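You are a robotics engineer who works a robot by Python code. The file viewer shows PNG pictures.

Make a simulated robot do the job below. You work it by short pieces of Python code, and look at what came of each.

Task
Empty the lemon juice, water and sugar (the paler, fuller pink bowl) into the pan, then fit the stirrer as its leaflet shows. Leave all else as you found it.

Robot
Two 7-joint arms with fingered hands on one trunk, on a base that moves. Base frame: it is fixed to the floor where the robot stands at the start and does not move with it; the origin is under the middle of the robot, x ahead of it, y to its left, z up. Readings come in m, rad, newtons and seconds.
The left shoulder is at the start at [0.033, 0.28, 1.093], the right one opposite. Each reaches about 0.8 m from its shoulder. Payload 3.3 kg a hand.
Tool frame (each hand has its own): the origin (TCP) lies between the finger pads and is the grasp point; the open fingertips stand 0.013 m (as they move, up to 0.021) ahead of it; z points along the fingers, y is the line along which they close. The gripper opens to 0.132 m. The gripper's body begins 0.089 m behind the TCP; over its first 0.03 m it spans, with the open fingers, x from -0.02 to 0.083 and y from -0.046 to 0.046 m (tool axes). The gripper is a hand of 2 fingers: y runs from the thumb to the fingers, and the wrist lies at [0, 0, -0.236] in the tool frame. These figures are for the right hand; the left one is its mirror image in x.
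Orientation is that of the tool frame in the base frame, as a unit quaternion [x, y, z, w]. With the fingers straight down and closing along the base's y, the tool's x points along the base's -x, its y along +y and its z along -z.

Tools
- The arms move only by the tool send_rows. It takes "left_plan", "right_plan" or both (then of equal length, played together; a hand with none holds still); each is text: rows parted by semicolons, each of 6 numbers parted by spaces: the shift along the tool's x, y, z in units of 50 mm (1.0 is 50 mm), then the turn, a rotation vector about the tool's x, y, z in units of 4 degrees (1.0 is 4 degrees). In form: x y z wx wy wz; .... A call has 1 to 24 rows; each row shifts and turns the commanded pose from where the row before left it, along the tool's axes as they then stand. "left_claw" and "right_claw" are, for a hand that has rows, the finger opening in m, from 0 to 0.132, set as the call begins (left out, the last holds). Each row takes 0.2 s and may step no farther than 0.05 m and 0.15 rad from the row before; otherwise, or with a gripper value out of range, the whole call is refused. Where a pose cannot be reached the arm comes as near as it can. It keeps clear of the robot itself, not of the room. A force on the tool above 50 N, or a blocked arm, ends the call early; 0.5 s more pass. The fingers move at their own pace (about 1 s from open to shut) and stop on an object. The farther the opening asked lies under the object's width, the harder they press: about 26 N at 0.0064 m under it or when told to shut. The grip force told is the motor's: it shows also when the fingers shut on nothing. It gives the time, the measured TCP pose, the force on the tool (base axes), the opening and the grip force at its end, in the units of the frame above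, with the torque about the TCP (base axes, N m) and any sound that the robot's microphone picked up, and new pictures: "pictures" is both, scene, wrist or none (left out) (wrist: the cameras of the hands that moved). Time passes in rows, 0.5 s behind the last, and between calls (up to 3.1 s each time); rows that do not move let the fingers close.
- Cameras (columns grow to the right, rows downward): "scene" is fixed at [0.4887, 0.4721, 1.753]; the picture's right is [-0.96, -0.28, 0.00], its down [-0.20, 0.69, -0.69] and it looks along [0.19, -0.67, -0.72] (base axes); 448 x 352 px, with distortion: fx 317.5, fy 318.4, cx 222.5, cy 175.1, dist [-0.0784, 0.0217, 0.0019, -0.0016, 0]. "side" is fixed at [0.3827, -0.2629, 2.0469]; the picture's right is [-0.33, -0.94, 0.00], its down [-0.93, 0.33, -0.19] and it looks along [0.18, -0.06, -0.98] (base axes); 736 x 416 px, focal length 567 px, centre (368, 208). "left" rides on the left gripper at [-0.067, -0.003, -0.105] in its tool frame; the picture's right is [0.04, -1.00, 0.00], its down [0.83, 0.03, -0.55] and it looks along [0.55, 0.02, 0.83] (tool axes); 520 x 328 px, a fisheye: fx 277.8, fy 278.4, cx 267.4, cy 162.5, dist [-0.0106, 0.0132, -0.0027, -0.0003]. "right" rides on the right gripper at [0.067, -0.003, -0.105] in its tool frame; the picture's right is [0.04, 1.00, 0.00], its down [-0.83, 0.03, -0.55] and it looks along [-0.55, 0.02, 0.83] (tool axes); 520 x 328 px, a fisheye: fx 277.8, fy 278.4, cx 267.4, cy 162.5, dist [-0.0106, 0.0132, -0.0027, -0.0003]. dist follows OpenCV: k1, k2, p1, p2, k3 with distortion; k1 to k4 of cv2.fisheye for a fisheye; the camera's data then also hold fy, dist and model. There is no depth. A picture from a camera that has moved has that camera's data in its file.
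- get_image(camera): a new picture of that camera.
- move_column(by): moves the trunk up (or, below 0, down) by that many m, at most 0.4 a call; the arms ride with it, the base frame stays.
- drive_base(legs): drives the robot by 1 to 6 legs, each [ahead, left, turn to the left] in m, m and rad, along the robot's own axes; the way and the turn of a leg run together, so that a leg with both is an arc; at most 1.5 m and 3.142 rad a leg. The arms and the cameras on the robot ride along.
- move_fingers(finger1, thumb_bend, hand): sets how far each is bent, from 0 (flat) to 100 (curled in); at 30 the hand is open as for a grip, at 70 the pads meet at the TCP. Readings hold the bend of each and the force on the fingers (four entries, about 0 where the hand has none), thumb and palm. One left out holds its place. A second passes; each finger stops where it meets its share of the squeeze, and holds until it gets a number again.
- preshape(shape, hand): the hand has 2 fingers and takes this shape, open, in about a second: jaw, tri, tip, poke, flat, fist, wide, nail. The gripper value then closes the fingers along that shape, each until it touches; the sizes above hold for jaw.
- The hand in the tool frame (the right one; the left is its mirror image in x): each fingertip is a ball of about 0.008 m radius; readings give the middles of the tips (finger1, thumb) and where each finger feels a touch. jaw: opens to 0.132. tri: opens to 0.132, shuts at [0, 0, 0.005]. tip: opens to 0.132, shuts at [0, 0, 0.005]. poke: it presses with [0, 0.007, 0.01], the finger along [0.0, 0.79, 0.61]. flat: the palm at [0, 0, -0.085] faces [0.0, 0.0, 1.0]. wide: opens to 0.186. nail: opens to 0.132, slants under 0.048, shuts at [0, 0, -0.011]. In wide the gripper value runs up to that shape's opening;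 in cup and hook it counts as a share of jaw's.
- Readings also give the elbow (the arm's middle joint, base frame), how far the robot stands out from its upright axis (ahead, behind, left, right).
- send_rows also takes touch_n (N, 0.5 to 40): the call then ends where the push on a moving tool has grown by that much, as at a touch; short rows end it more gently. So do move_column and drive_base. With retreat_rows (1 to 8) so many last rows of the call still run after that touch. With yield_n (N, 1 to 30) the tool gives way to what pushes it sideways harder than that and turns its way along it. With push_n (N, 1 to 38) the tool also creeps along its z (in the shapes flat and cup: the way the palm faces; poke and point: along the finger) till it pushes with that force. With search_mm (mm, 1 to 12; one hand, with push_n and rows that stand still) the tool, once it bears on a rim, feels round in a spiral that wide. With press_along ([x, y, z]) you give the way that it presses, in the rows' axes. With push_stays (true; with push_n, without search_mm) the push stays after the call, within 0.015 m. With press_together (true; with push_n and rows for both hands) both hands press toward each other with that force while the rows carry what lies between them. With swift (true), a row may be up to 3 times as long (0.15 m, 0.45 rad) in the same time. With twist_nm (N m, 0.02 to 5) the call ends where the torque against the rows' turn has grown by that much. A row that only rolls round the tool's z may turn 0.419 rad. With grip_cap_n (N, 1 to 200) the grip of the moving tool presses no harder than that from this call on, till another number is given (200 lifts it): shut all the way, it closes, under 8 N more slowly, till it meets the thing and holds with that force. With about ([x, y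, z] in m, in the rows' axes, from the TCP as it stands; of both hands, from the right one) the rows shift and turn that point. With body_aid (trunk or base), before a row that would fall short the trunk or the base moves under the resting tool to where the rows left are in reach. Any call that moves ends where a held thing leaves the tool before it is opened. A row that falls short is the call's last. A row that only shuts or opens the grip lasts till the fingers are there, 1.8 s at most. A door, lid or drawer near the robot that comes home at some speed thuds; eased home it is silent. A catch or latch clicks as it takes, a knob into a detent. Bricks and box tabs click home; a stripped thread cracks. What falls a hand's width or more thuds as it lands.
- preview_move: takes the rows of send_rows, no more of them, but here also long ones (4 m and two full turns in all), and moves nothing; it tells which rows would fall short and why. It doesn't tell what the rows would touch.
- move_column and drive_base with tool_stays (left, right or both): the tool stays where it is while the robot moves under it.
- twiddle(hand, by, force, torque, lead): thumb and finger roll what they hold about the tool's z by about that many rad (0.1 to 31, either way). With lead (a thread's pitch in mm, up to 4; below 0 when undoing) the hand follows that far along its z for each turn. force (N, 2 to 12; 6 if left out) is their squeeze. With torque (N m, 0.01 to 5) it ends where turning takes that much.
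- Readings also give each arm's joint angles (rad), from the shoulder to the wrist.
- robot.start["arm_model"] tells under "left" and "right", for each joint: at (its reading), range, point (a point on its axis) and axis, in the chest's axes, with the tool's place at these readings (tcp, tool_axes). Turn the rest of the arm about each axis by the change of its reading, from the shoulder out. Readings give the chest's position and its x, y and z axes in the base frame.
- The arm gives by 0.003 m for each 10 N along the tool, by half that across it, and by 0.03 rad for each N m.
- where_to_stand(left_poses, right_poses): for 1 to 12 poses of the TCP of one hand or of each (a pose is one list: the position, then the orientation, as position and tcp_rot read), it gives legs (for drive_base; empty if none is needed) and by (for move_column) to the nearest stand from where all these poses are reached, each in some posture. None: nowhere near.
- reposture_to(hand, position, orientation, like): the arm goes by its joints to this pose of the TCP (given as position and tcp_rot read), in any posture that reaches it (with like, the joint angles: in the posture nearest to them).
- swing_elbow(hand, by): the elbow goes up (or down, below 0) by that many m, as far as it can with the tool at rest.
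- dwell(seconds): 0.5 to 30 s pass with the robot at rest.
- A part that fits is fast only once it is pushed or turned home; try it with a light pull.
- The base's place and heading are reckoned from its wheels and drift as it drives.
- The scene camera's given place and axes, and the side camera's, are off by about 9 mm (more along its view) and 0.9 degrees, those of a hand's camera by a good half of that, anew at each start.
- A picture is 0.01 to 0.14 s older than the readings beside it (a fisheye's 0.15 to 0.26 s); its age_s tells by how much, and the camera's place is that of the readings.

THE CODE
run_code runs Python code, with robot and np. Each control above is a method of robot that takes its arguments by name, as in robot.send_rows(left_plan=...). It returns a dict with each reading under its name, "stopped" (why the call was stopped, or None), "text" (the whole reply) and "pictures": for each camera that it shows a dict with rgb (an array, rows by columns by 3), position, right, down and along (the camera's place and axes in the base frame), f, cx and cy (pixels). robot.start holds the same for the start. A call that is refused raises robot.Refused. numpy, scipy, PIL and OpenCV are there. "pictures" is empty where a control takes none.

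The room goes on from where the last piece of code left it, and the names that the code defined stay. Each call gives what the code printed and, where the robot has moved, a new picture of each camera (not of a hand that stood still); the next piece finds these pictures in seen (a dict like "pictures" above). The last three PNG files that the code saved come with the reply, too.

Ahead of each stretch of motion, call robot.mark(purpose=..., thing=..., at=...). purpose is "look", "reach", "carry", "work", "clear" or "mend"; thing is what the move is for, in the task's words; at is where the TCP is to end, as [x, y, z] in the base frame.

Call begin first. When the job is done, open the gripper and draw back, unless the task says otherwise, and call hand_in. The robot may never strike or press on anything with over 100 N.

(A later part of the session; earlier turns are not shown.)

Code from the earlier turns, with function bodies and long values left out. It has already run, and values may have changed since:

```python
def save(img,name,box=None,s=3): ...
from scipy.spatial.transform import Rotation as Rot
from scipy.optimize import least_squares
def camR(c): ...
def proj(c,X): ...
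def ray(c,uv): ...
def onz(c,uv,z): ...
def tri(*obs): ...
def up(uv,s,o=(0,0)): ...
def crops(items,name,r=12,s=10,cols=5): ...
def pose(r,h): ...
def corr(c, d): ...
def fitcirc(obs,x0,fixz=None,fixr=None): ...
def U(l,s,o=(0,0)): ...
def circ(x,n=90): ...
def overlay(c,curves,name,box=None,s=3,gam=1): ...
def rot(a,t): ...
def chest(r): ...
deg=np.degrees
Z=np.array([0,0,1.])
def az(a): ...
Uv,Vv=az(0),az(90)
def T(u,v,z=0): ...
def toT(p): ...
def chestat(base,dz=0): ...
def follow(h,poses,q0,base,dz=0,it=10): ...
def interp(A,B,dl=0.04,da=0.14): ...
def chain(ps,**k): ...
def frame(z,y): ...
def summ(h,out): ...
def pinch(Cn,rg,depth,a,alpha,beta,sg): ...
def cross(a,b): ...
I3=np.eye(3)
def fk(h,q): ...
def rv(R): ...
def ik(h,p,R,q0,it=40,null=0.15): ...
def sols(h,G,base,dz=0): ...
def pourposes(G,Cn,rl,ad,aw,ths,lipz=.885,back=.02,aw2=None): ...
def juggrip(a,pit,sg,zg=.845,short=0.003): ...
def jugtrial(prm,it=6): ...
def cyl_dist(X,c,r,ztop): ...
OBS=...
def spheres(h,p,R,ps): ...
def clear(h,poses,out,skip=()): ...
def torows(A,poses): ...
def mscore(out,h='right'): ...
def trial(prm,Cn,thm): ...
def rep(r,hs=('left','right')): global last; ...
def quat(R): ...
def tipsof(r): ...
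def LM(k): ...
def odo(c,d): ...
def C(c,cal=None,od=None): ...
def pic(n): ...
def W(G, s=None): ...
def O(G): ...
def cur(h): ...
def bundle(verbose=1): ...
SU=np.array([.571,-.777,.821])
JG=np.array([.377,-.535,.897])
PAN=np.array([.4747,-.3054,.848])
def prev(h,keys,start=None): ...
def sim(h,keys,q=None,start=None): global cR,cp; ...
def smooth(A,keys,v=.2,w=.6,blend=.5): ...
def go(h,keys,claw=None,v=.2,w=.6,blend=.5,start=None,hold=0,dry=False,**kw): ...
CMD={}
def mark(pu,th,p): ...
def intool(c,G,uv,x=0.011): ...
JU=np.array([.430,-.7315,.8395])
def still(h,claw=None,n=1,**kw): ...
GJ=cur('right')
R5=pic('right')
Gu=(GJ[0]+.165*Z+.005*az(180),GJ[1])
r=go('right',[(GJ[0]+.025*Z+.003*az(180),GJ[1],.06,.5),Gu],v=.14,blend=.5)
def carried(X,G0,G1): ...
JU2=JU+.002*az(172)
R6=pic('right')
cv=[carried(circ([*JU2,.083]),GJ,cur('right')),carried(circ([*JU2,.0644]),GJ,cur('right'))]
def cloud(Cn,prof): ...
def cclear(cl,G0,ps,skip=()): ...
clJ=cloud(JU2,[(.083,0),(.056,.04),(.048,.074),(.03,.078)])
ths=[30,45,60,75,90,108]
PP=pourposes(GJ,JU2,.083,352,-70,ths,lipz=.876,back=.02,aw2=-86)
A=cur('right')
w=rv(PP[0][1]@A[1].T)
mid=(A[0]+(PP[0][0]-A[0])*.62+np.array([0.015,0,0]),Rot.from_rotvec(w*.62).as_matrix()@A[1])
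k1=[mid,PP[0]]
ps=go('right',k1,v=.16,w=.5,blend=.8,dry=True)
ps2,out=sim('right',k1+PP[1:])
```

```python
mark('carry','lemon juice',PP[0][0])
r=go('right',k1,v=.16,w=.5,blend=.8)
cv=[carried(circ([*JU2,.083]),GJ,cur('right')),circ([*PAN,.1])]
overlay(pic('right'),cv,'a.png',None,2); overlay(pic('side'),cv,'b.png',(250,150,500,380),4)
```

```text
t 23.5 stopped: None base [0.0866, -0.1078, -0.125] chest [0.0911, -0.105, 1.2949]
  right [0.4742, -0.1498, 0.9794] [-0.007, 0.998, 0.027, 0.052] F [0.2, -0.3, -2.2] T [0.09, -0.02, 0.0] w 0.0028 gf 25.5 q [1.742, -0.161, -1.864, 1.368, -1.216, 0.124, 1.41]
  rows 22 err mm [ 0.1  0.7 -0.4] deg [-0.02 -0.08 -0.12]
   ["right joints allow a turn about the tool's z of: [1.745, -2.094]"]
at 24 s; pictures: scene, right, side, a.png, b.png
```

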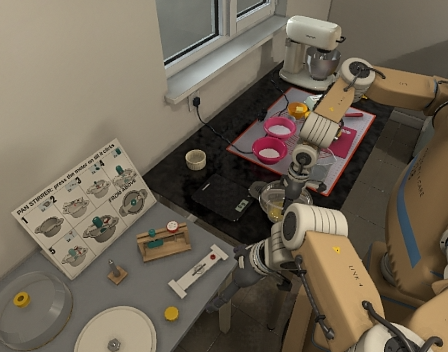

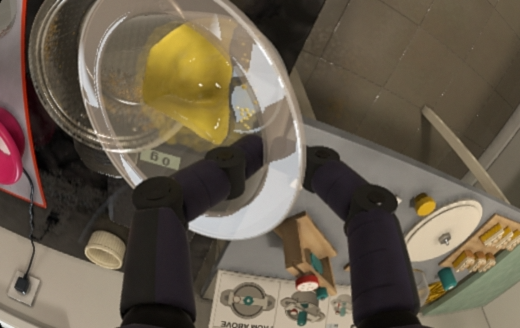

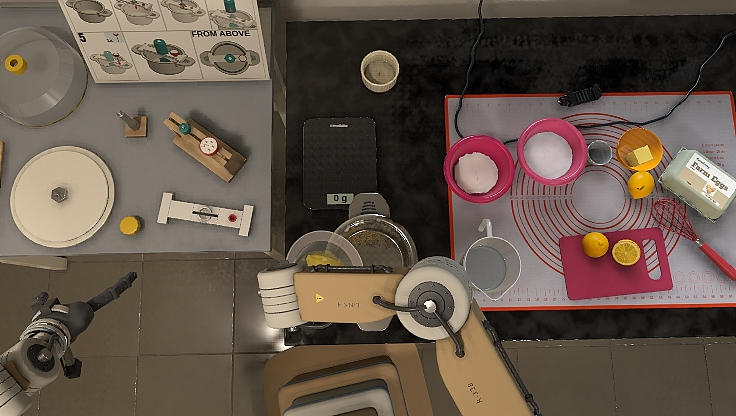

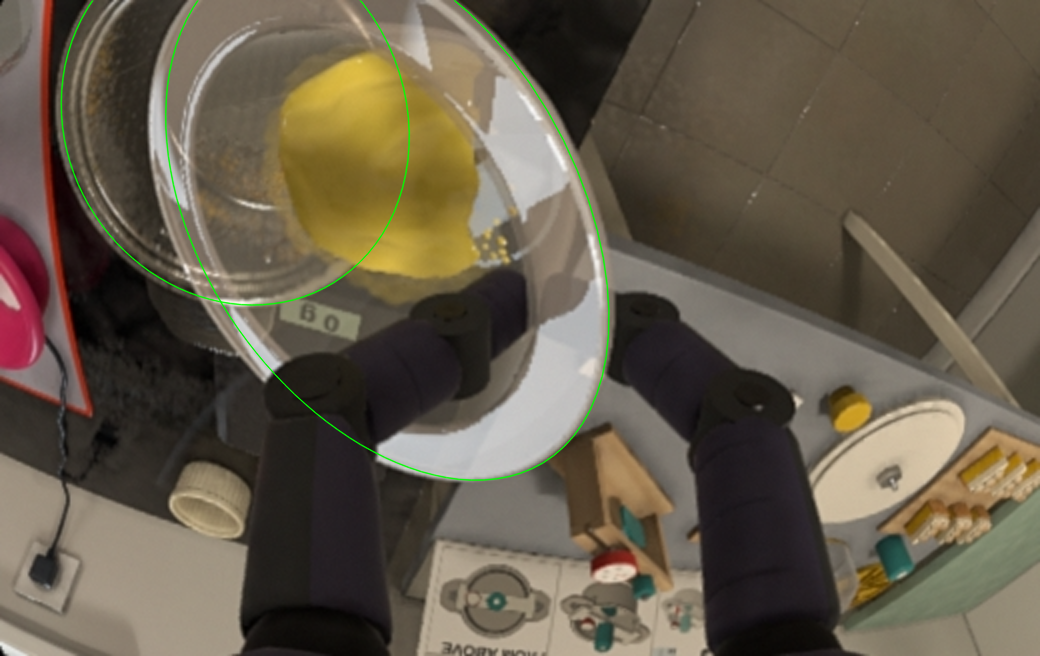

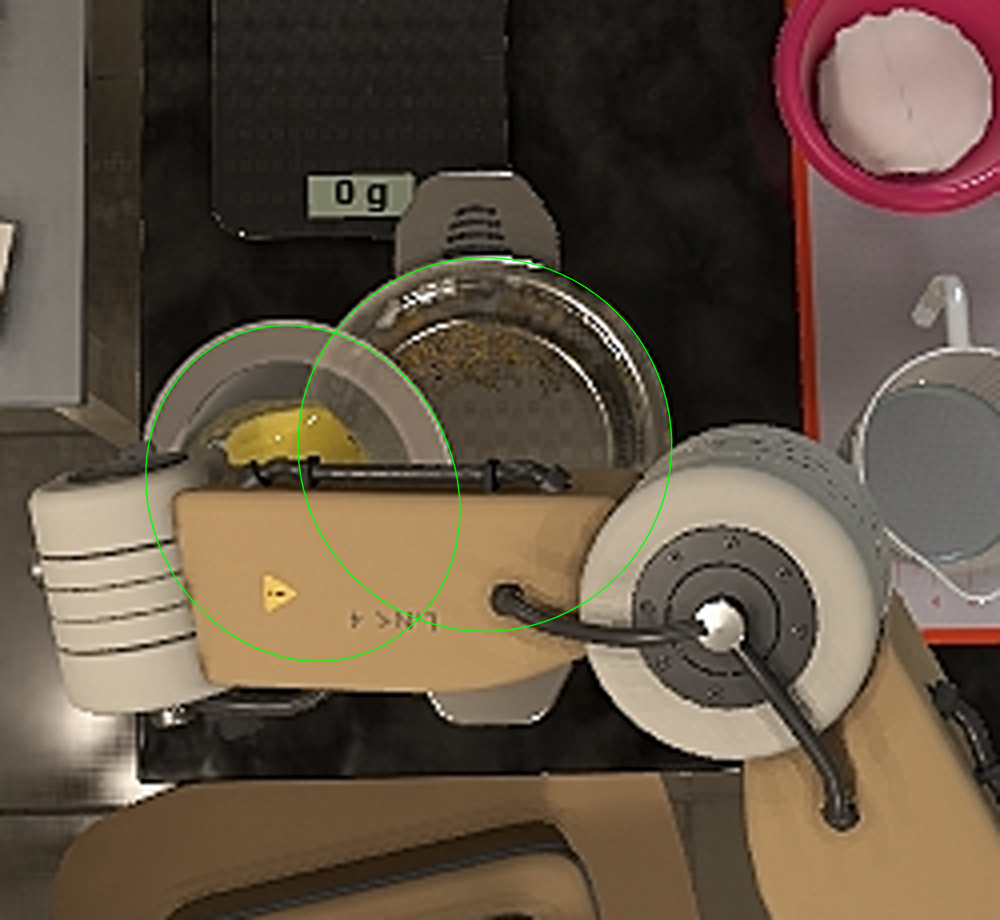

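```python
PP=pourposes(GJ,JU2,.083,352,-70,[30,45,55,65,75,85,95,105,115],lipz=.876,back=.018,aw2=-86)
mark('work','pour the lemon juice into the pan',PP[-1][0])
r=go('right',PP[1:],v=.1,w=.36,blend=.4)
cv=[carried(circ([*JU2,.083]),GJ,cur('right')),circ([*PAN,.1])]
save(pic('right'),'a.png',None,3); overlay(pic('side'),[],'b.png',(250,150,500,380),4)
```

```text
t 30.2 stopped: None base [0.0866, -0.1078, -0.125] chest [0.0905, -0.1081, 1.2937]
  right [0.4711, -0.3345, 1.0155] [0.132, 0.708, 0.683, 0.127] F [-0.5, 0.2, -0.4] T [-0.02, 0.01, -0.04] w 0.0036 gf 25.9 q [0.806, 1.016, -1.475, 1.522, 0.119, 0.852, 0.974]
  rows 23 err mm [ 2.4 -0.4  1.8] deg [-0.04  0.33 -0.21]
   ["right joints allow a turn about the tool's z of: [2.793, -4.538]"]
at 31 s; pictures: scene, right, side, a.png, b.png
```

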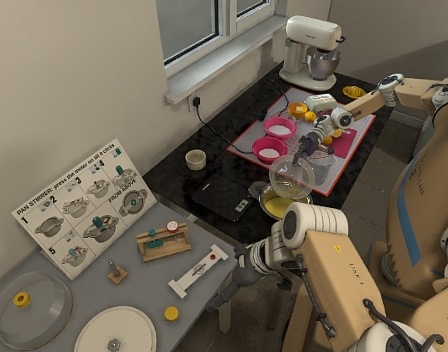

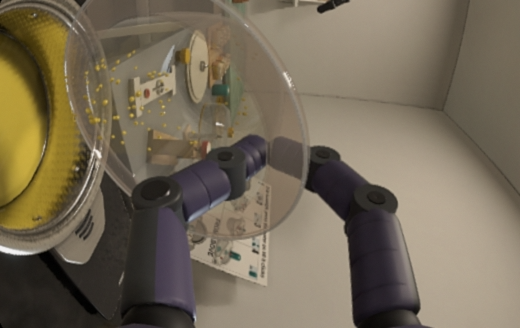

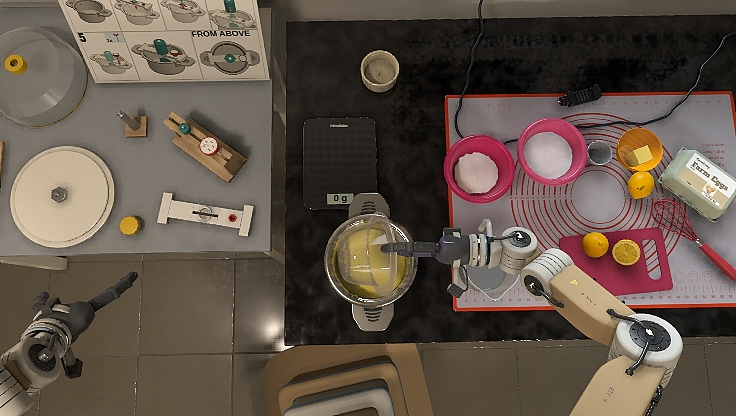

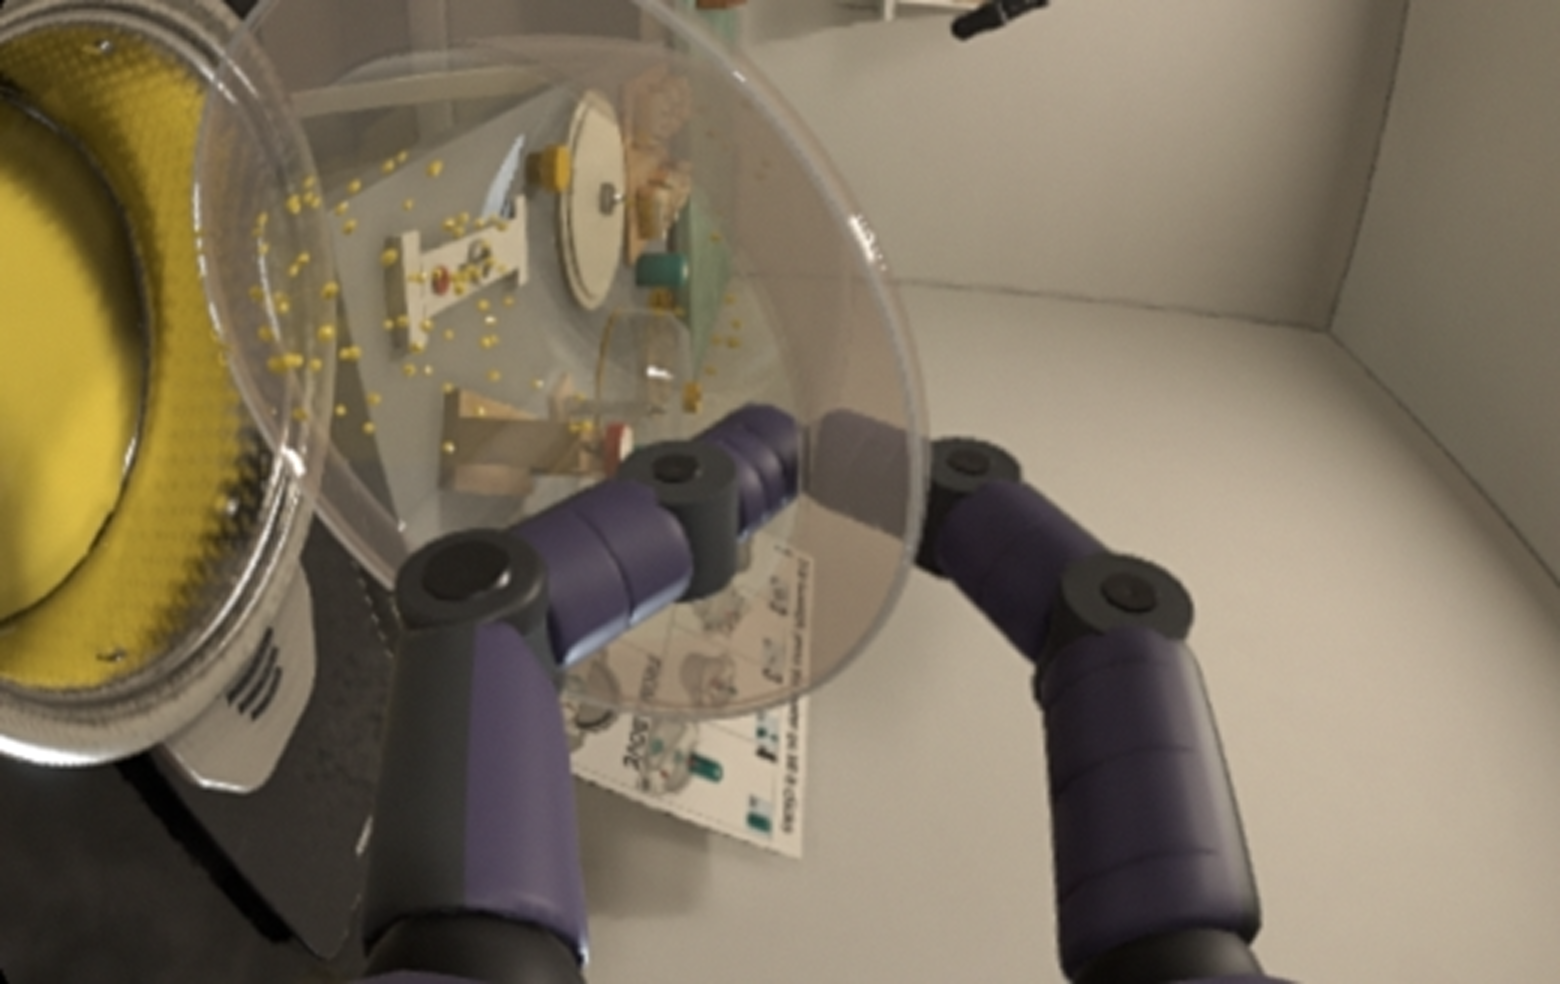

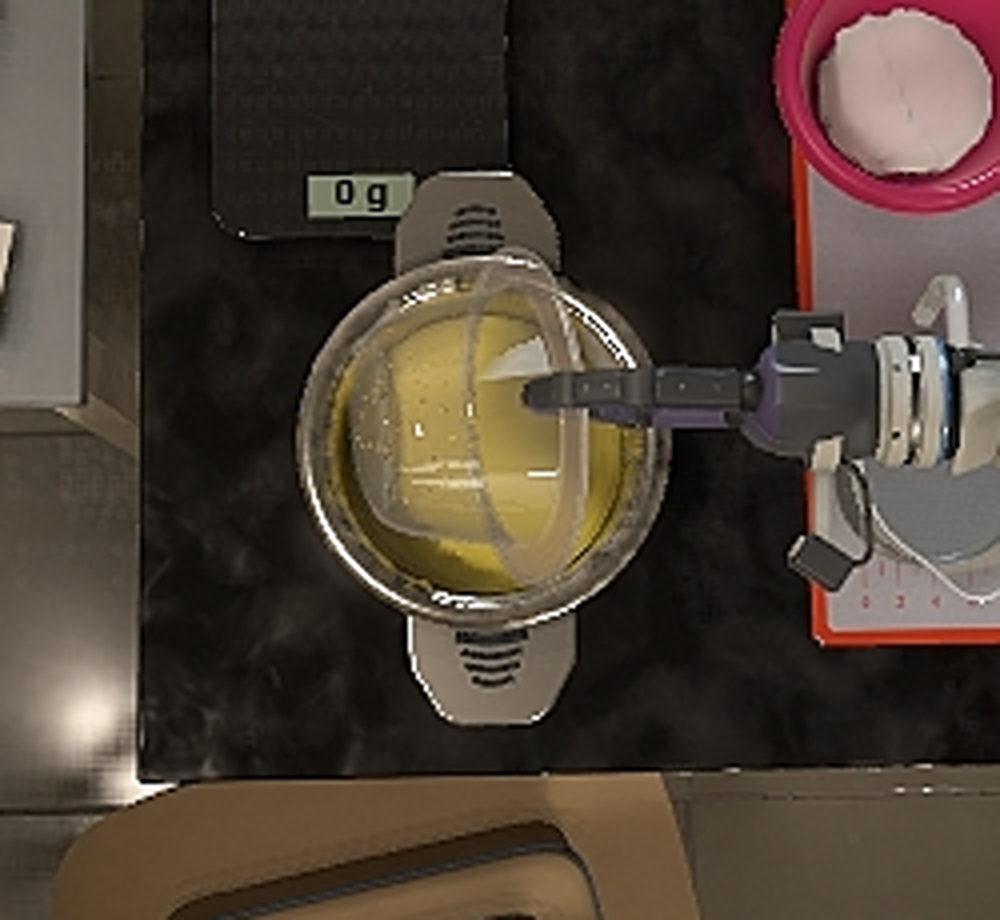

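```python
def fitheld(obs,G0,G1,Cn,r,piv=np.array([0,-.002,.004]),sig=.002):
    # rim circle (Cn,r) as gripped at G0; now turned about the pinch; returns the equivalent grip pose
    base=(circ([*Cn,r],361)-G0[0])@G0[1]
    def geq(x):
        M=Rot.from_rotvec(x[:3]).as_matrix(); t=piv-M@piv+x[3:]
        R0=G0[1]@M.T; return (G0[0]-R0@t,R0)
    def f(x):
        Q=carried(circ([*Cn,r],361),geq(x),G1); res=[]
        for c,uvs in obs:
            q=proj(C(c),Q)
            for uv in uvs:
                i=np.argmin(np.linalg.norm(q[:-1]-uv,axis=1)); t=q[i+1]-q[i-1 if i else -2]; t/=np.linalg.norm(t); d=uv-q[i]; res.append(d[0]*t[1]-d[1]*t[0])
        return np.concatenate([res,x[3:]/sig,x[:3]/.3])
    s=least_squares(f,np.zeros(6)+1e-4,x_scale=.01); print('turn in hand deg',deg(s.x[:3]),'shift',s.x[3:],'rms',np.sqrt(np.mean(s.fun**2)))
    return geq(s.x)
R7=pic('right'); SD7=pic('side')
Ge=fitheld([(R7,U([(193,200),(250,10),(300,520),(390,600),(680,722),(930,450),(860,650),(830,150),(700,20)],3)),(SD7,U([(512,246),(588,420),(530,584)],4,(250,150)))],GJ,cur('right'),JU2,.083)
print('true tilt',deg(np.arccos((cur('right')[1]@Ge[1].T)[2,2])))
overlay(R7,[carried(circ([*JU2,.083]),Ge,cur('right'))],'a.png',None,3)
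```

```text
turn in hand deg [ 8.0215 -0.8354 -2.5567] shift [0.0003 0.0005 0.004 ] rms 1.0200233357687665
true tilt 106.63534707878091
at 32 s; pictures: a.png
```

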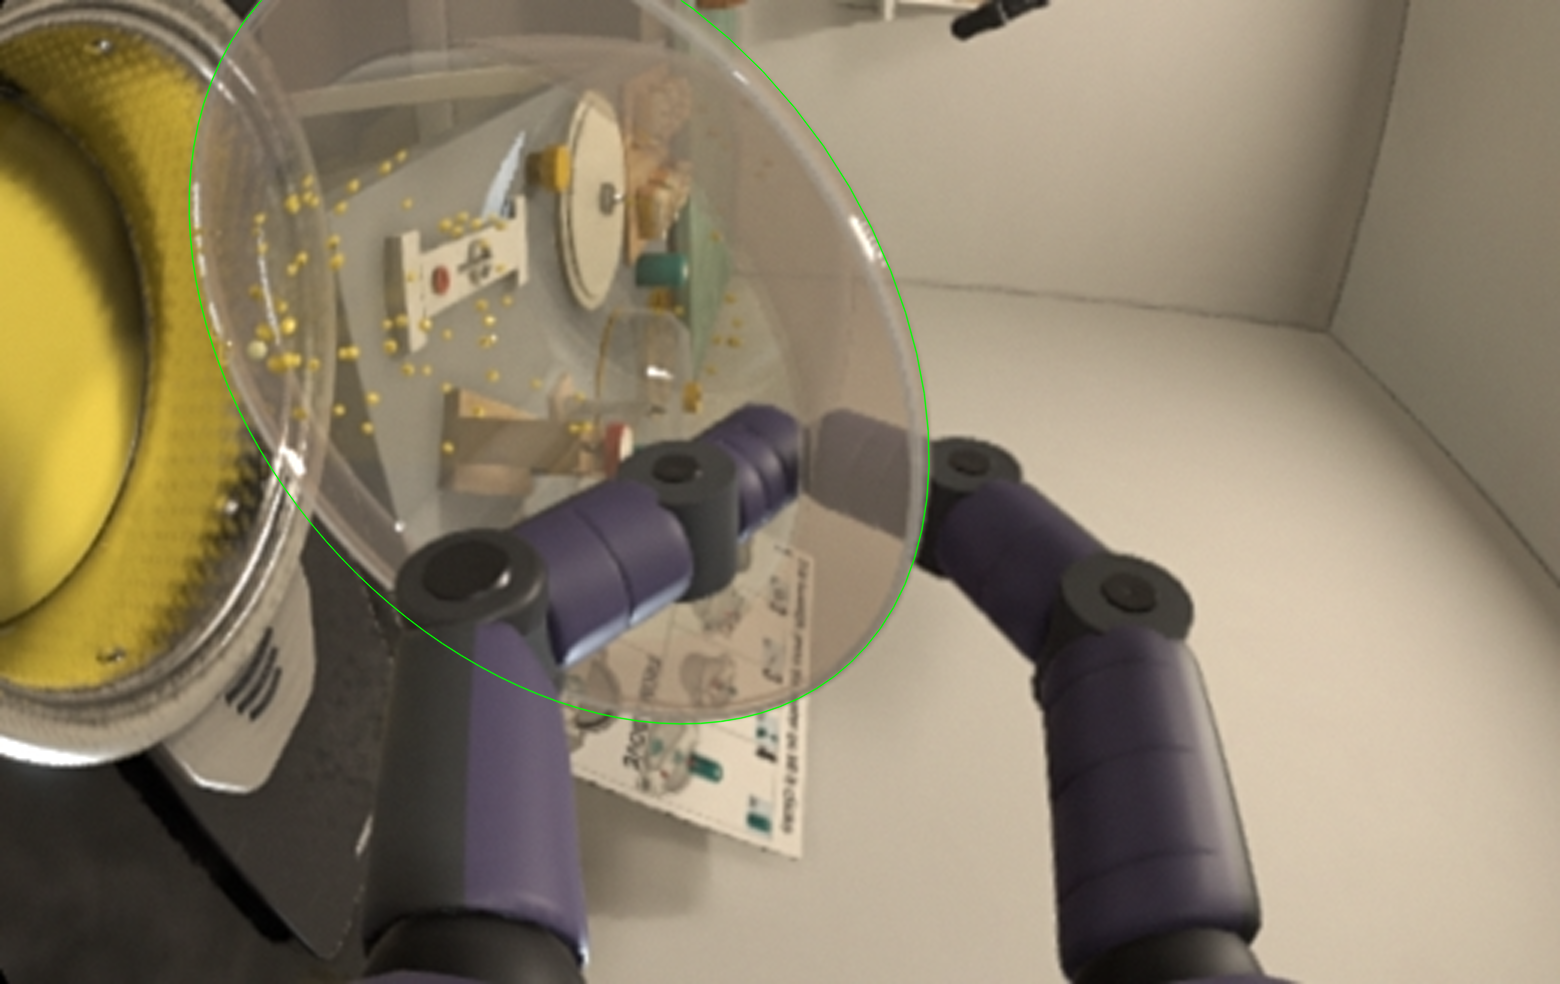

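```python
JUn=JU+.021*az(183)
def placed(Ge,Cold,Cnew,dz=0): return (Ge[0]+np.array([Cnew[0]-Cold[0],Cnew[1]-Cold[1],dz]),Ge[1])
Q1=pourposes(Ge,JU2,.083,352,-78,[60,61],lipz=.91,back=.0)[0]
Gup=placed(Ge,JU2,JUn,.16); Gdn=placed(Ge,JU2,JUn,.035)
w=rv(Gup[1]@Q1[1].T); mid=(Q1[0]+(Gup[0]-Q1[0])*.4+.02*az(0),Rot.from_rotvec(w*.4).as_matrix()@Q1[1]); mid[0][2]=1.045
k2=[Q1,mid,Gup,(Gdn[0],Gdn[1],.15,.6)]
ps=go('right',k2,v=.22,w=.68,blend=.5,dry=True)
print(cclear(clJ,Ge,ps,['ju'])); r=prev('right',k2)
ps2,out=sim('right',[k[:2] for k in k2]); print(summ('right',out),clear('right',ps2,out,['ju']))
```

```text
rows 25
{'jug': (0.027, 13), 'jugh': (0.037, 13), 'pan': (0.023, 0), 'su': (0.034, 24), 'lemon': (0.019, 24), 'table': (0.025, 24), 'panh1': (0.042, 0), 'panh2': (0.046, 1)}
Traceback (most recent call last):
  File "code34", line 9, in <module>
    print(cclear(clJ,Ge,ps,['ju'])); r=prev('right',k2)
                                       ~~~~^^^^^^^^^^^^
  File "code24", line 4, in prev
    A=start or cur(h); r=robot.preview_move(**{h+'_plan':torows(A,keys)}); print(r['text'].split('\n')[0]); return r
                                                         ~~~~~~^^^^^^^^
  File "code15", line 38, in torows
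    for p1,R1 in poses:
        ^^^^^
ValueError: too many values to unpack (expected 2)
at 32 s; pictures: none, as the robot has not moved
```

```python
def prev(h,keys,start=None):
    A=start or cur(h); r=robot.preview_move(**{h+'_plan':torows(A,[k[:2] for k in keys])}); print(r['text'].split('\n')[0]); return 'every row' in r['text']
ps=go('right',k2,v=.23,w=.72,blend=.5,dry=True)
if prev('right',ps[:24]):
    mark('carry','empty juice bowl',Gdn[0])
    r=go('right',k2,v=.23,w=.72,blend=.5)
    R8=pic('right'); SD8=pic('side'); cv=[carried(circ([*JU2,.083]),Ge,cur('right'))]
    overlay(R8,cv,'a.png',None,3); overlay(SD8,cv,'b.png',(430,100,640,320),5)
```

```text
rows 24
every row is in reach
t 37.0 stopped: None base [0.0866, -0.1078, -0.125] chest [0.0896, -0.1083, 1.2962]
  right [0.356, -0.693, 0.8631] [-0.511, 0.842, -0.114, 0.128] F [0.3, 0.2, -1.4] T [0.02, 0.01, -0.03] w 0.0034 gf 26.1 q [1.541, 1.443, -2.196, 1.676, -0.576, -0.155, -1.042]
  rows 24 err mm [ 1.3 -0.  -2.2] deg [ 0.13 -0.25  0.37]
   ["right joints allow a turn about the tool's z of: [4.014, -1.92]"]
at 37 s; pictures: scene, right, side, a.png, b.png
```

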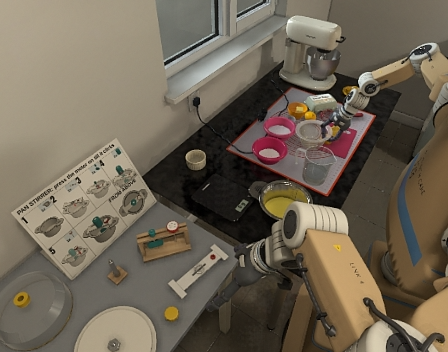

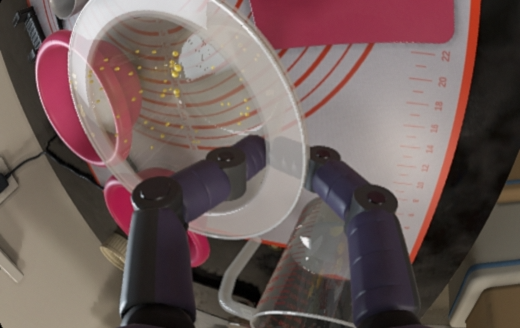

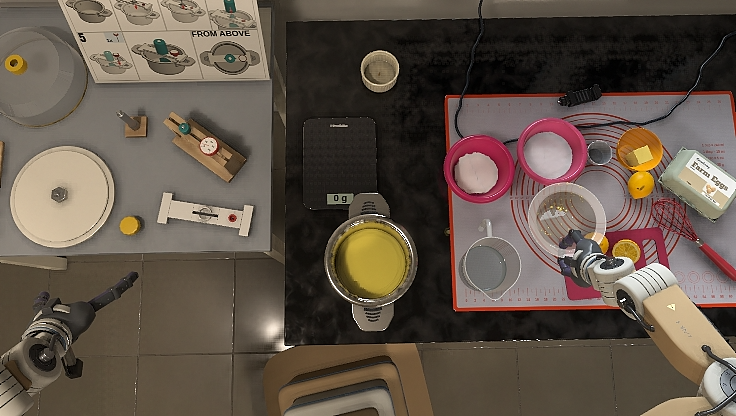

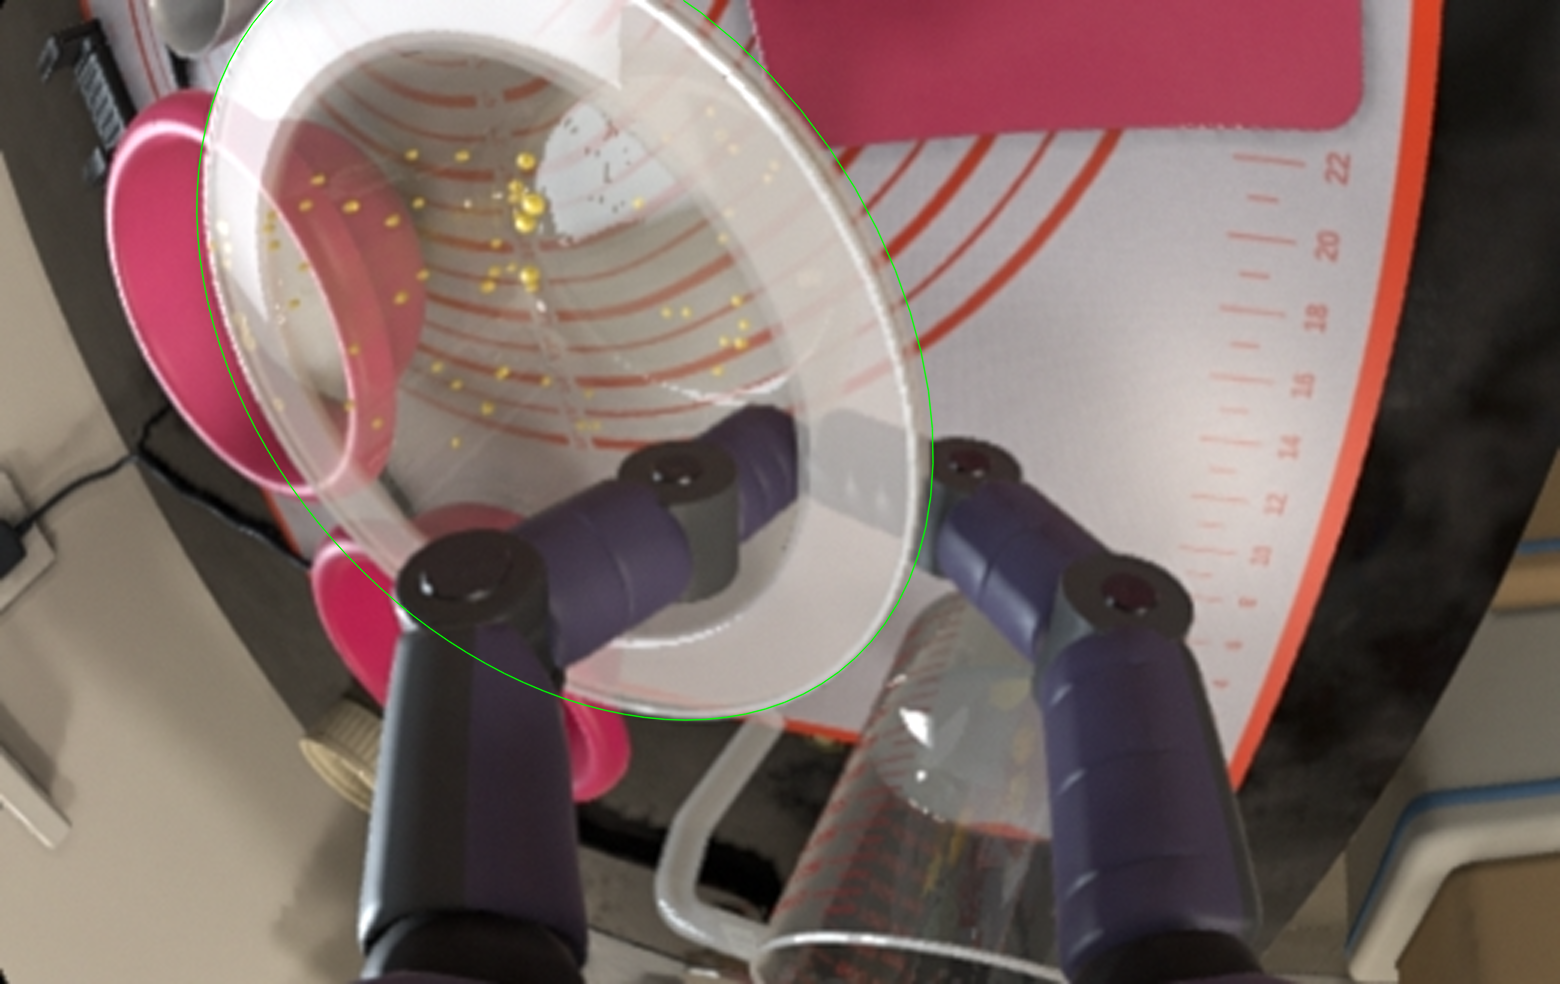

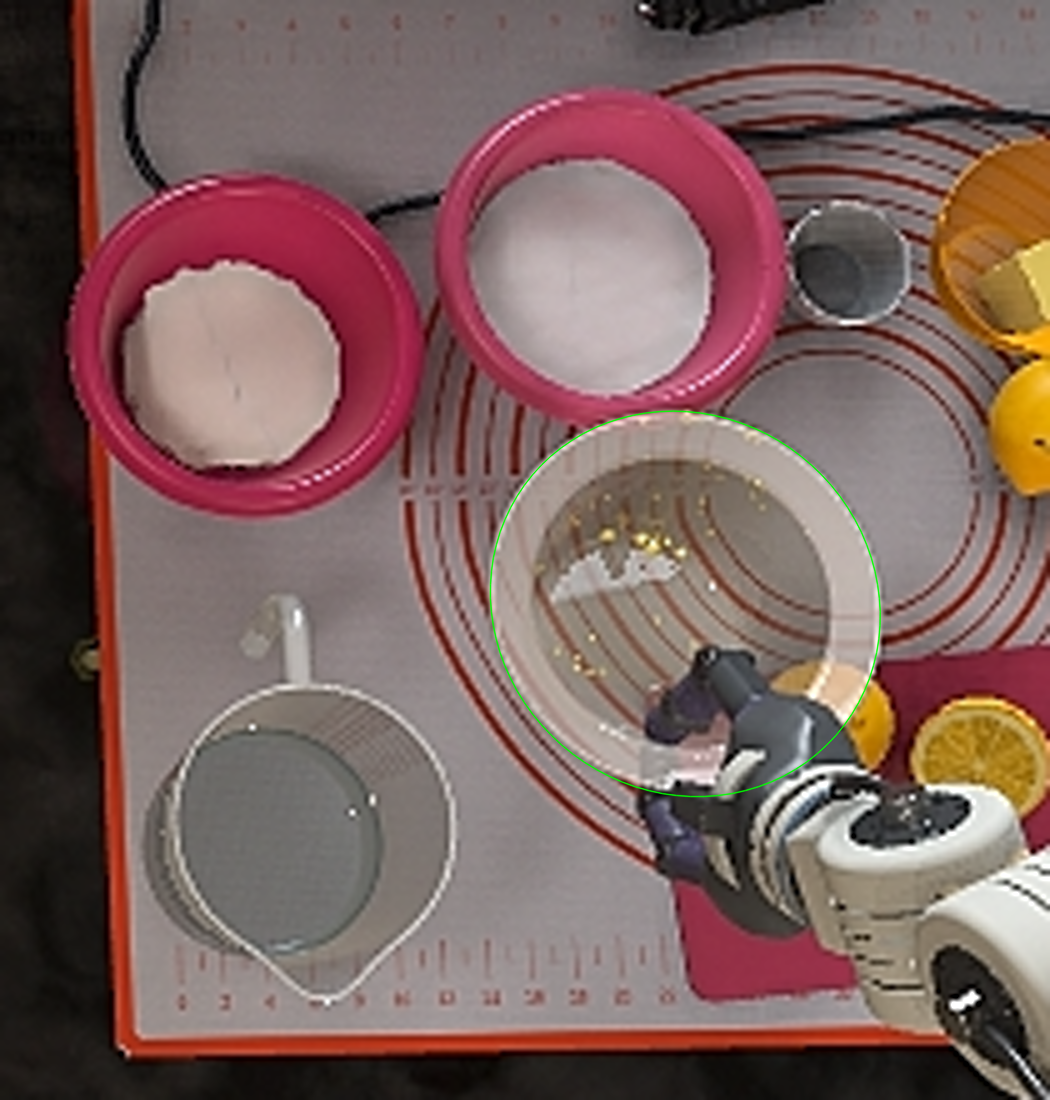

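```python
Gd=placed(Ge,JU2,JUn,0.000)
mark('carry','empty juice bowl',Gd[0])
r=go('right',[Gd],v=.04,blend=.3,touch_n=3)
R9=pic('right'); cv=[circ([JUn[0],JUn[1],JU[2],.083])]
overlay(R9,cv,'a.png',None,3)
```

```text
t 38.8 stopped: None base [0.0866, -0.1078, -0.125] chest [0.089, -0.1068, 1.2918]
  right [0.3541, -0.6937, 0.833] [-0.507, 0.845, -0.116, 0.124] F [-0.5, 0.7, 0.5] T [-0.01, 0.0, 0.0] w 0.0034 gf 26.1 q [1.431, 1.381, -2.213, 1.611, -0.452, -0.155, -1.025]
  rows 6 err mm [-0.6 -0.7  2.7] deg [-0.2   0.01 -0.27]
   ["right joints allow a turn about the tool's z of: [4.014, -1.92]"]
at 39 s; pictures: scene, right, side, a.png
```

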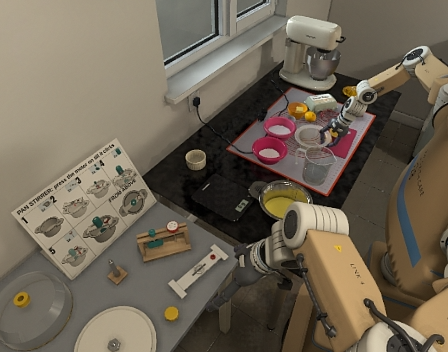

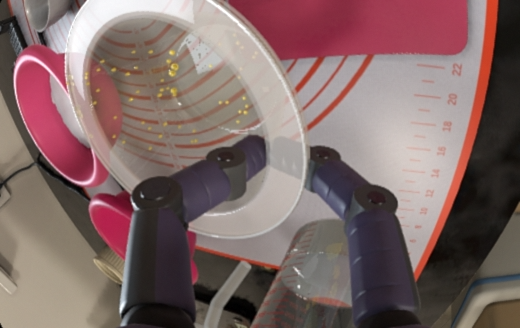

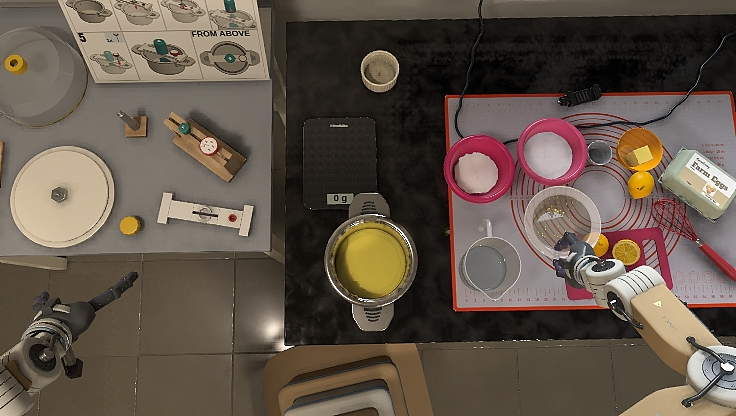

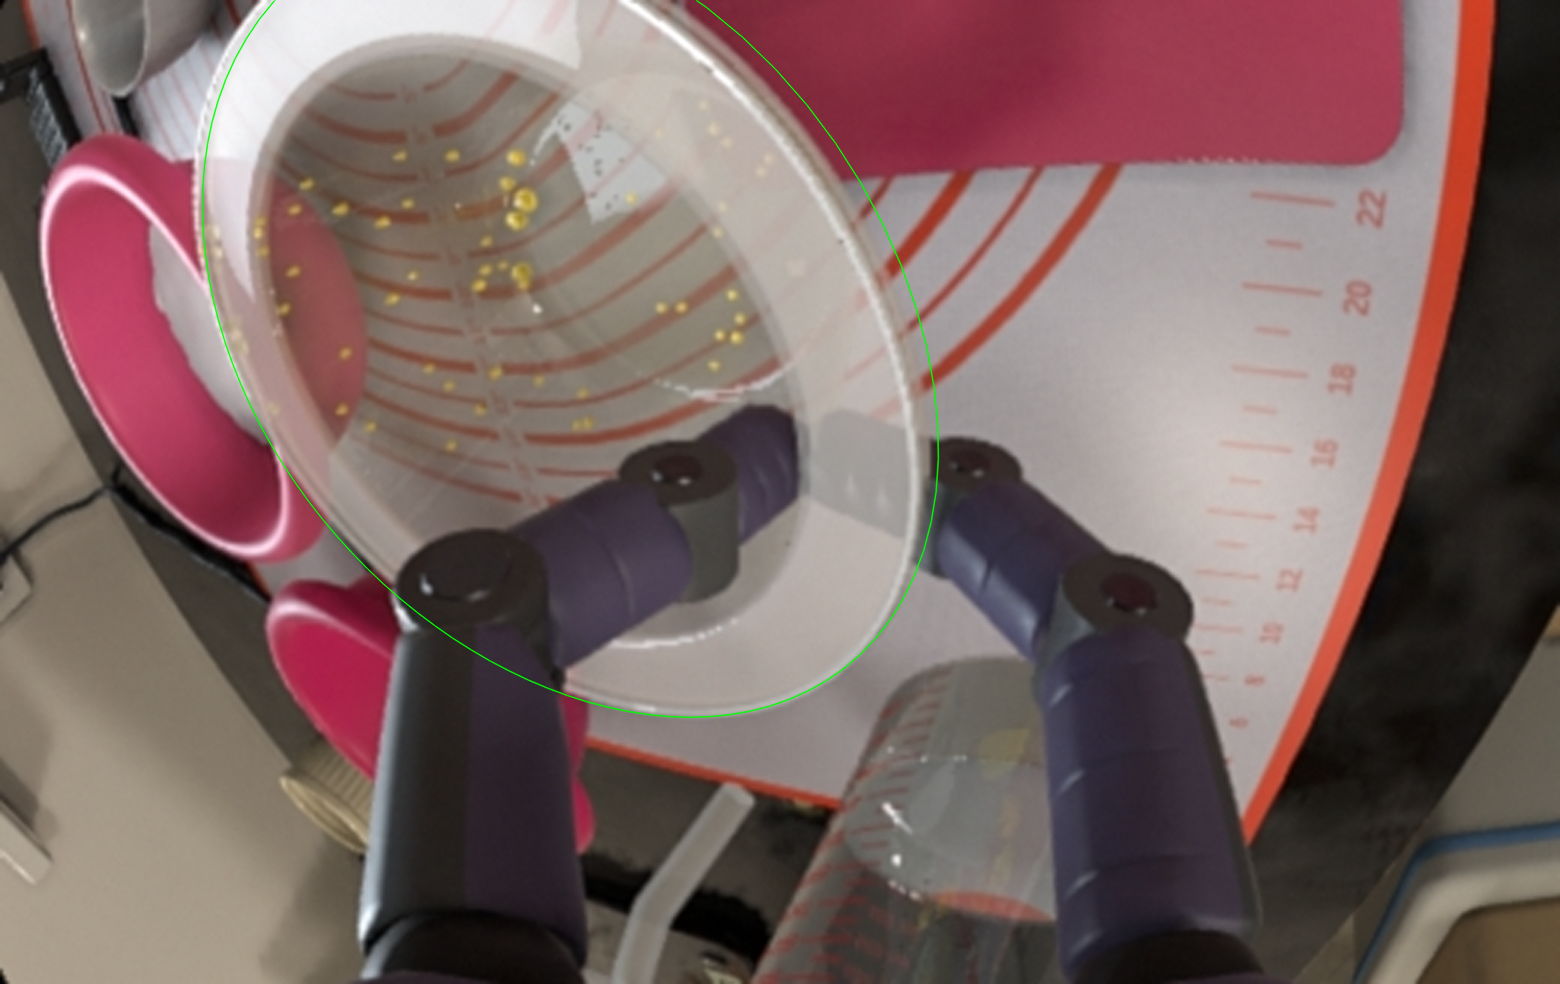

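```python
def swingroll(A,B,sign,ts):
    z0,z1=A[1][:,2],B[1][:,2]; ax=cross(z0,z1); an=np.arctan2(np.linalg.norm(ax),z0@z1); ax=ax/np.linalg.norm(ax)
    M=(rot(ax,an)@A[1]).T@B[1]; ro=np.arctan2(M[1,0],M[0,0])
    if sign and np.sign(ro)!=sign: ro+=2*np.pi*sign
    return [rot(ax,an*t)@A[1]@rot(Z,ro*t) for t in ts],ro
GG=juggrip(266,27,1,zg=.84,short=.002); GGp=(GG[0]-.10*GG[1][:,2],GG[1])
A=cur('right'); A1=(A[0]-.055*A[1][:,2],A[1])
Rs,ro=swingroll(A1,GG,1,[.25,.5,.75,.93]); print(ro)
k3=[A1,(T(.53,-.55,.96),Rs[0]),(T(.52,-.55,.985),Rs[1]),(T(.52,-.54,.97),Rs[2]),(T(.523,-.51,.925),Rs[3]),GGp]
GGu=(GG[0]+.13*Z,GG[1])
PW=pourposes(GG,JG,.072,180,178,[20,50,80,112],lipz=.876,back=.02)
ps=go('right',k3,v=.2,w=.74,blend=.4,dry=True)
prev('right',k3+[GG,GGu]+PW)
ps2,out=sim('right',k3+[GG,GGu]+PW); print(summ('right',out),clear('right',ps2,out,['jug','jugh']))
OBS['ju']=(JUn,.083,.842)
fing=np.array([[0,s*y,z] for s in(1,-1) for y,z in [(.082,.013),(.066,.013),(.077,-.02)]])
print(cclear(fing,(np.zeros(3),I3),ps[3:]))
```

```text
3.2554962647102674
rows 27
every row is in reach
{'err': np.float64(0.0), 'marg': array([1.45, 0.86, 0.52, 0.37, 0.11, 0.37, 1.06]), 'minz': array([1.06, 0.94, 0.91])} {'pan': (0.04, 0), 'ju': (0.03, 0)}
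{'jug': (0.043, 23), 'ju': (0.038, 23)}
at 40 s; pictures: scene, side
```

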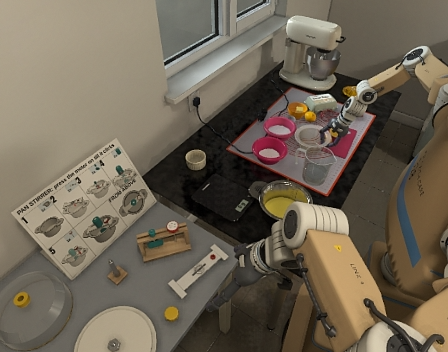

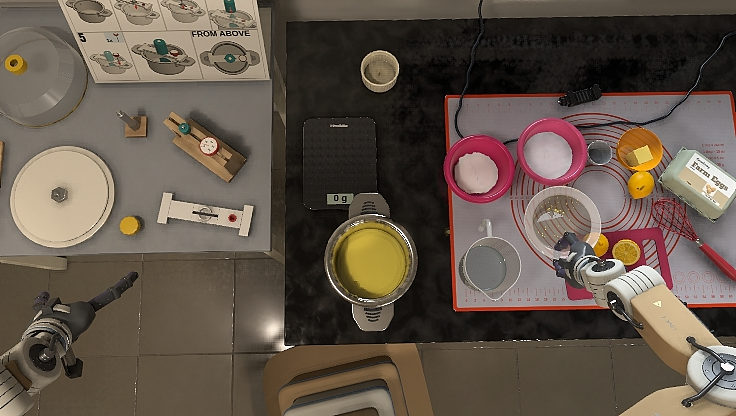

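```python
def send(h,ps,claw=None,start=None,**kw):
    A=start or cur(h); a={h+'_plan':torows(A,ps)}
    if claw is not None: a[h+'_claw']=claw
    r=robot.send_rows(**a,**kw); rep(r,[h]); CMD[h]=ps[-1]
    p,R=cur(h); print('  rows',len(ps),'err mm',np.round((p-ps[-1][0])*1000,1),'deg',np.round(deg(rv(R@ps[-1][1].T)),2))
    ex=[l for l in r['text'].split('\n') if not l.startswith(('left_','right_','clock','trunk travel','robot x','stands','chest','right joints allow','left joints allow'))]
    if ex: print('  ',ex)
    return r
A=cur('right'); A0=(A[0]-.0015*Z,A[1]); A1=(A[0]-.06*A[1][:,2],A[1])
mark('clear','empty juice bowl',A1[0])
r=send('right',[A0,A0,A0]+smooth(A0,[A1],v=.12,blend=.3),claw=.05)
ps=smooth(cur('right'),k3[1:],v=.2,w=.745,blend=.3); print(len(ps))
mark('reach','water jug',GGp[0])
r=go('right',k3[1:],claw=.122,v=.2,w=.745,blend=.3)
R10=pic('right'); SD10=pic('side')
cv=[circ([*JG,.0578]),circ([JG[0],JG[1],.764,.047]),circ([JUn[0],JUn[1],JU[2],.083]),circ([*PAN,.1])]
overlay(R10,cv,'a.png',None,3); overlay(SD10,cv,'b.png',(430,100,640,320),5)
```

```text
t 41.7 stopped: None base [0.0866, -0.1078, -0.125] chest [0.0885, -0.1068, 1.2918]
  right [0.3356, -0.6905, 0.8864] [-0.506, 0.845, -0.118, 0.127] F [0.4, 0.1, 0.2] T [-0.01, -0.06, 0.04] w 0.0505 gf 0.0 q [1.573, 1.574, -2.098, 1.808, -0.709, -0.209, -1.061]
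  rows 8 err mm [ 1.1 -1.  -3.1] deg [-0.01 -0.42 -0.09]
25
t 44.8 stopped: None base [0.0866, -0.1078, -0.125] chest [0.0896, -0.1086, 1.2916]
  right [0.315, -0.6868, 0.9847] [0.241, 0.919, 0.283, 0.13] F [0.3, -0.5, 0.0] T [-0.03, 0.03, 0.03] w 0.1211 gf 0.0 q [1.667, 1.632, -1.864, 1.326, -1.173, 0.653, 0.159]
t 47.8 stopped: None base [0.0866, -0.1078, -0.125] chest [0.0897, -0.1083, 1.2927]
  right [0.3391, -0.6155, 0.8871] [0.71, 0.472, 0.434, -0.291] F [-0.1, -0.8, -0.1] T [-0.02, -0.03, -0.01] w 0.1211 gf 0.0 q [0.848, 0.939, -1.852, 0.323, -0.66, 1.695, 1.658]
  rows 25 err mm [-2.1  1.4  1.7] deg [0.08 0.18 0.34]
   ["right joints allow a turn about the tool's z of: [1.222, -5.76]"]
at 48 s; pictures: scene, right, side, a.png, b.png
```

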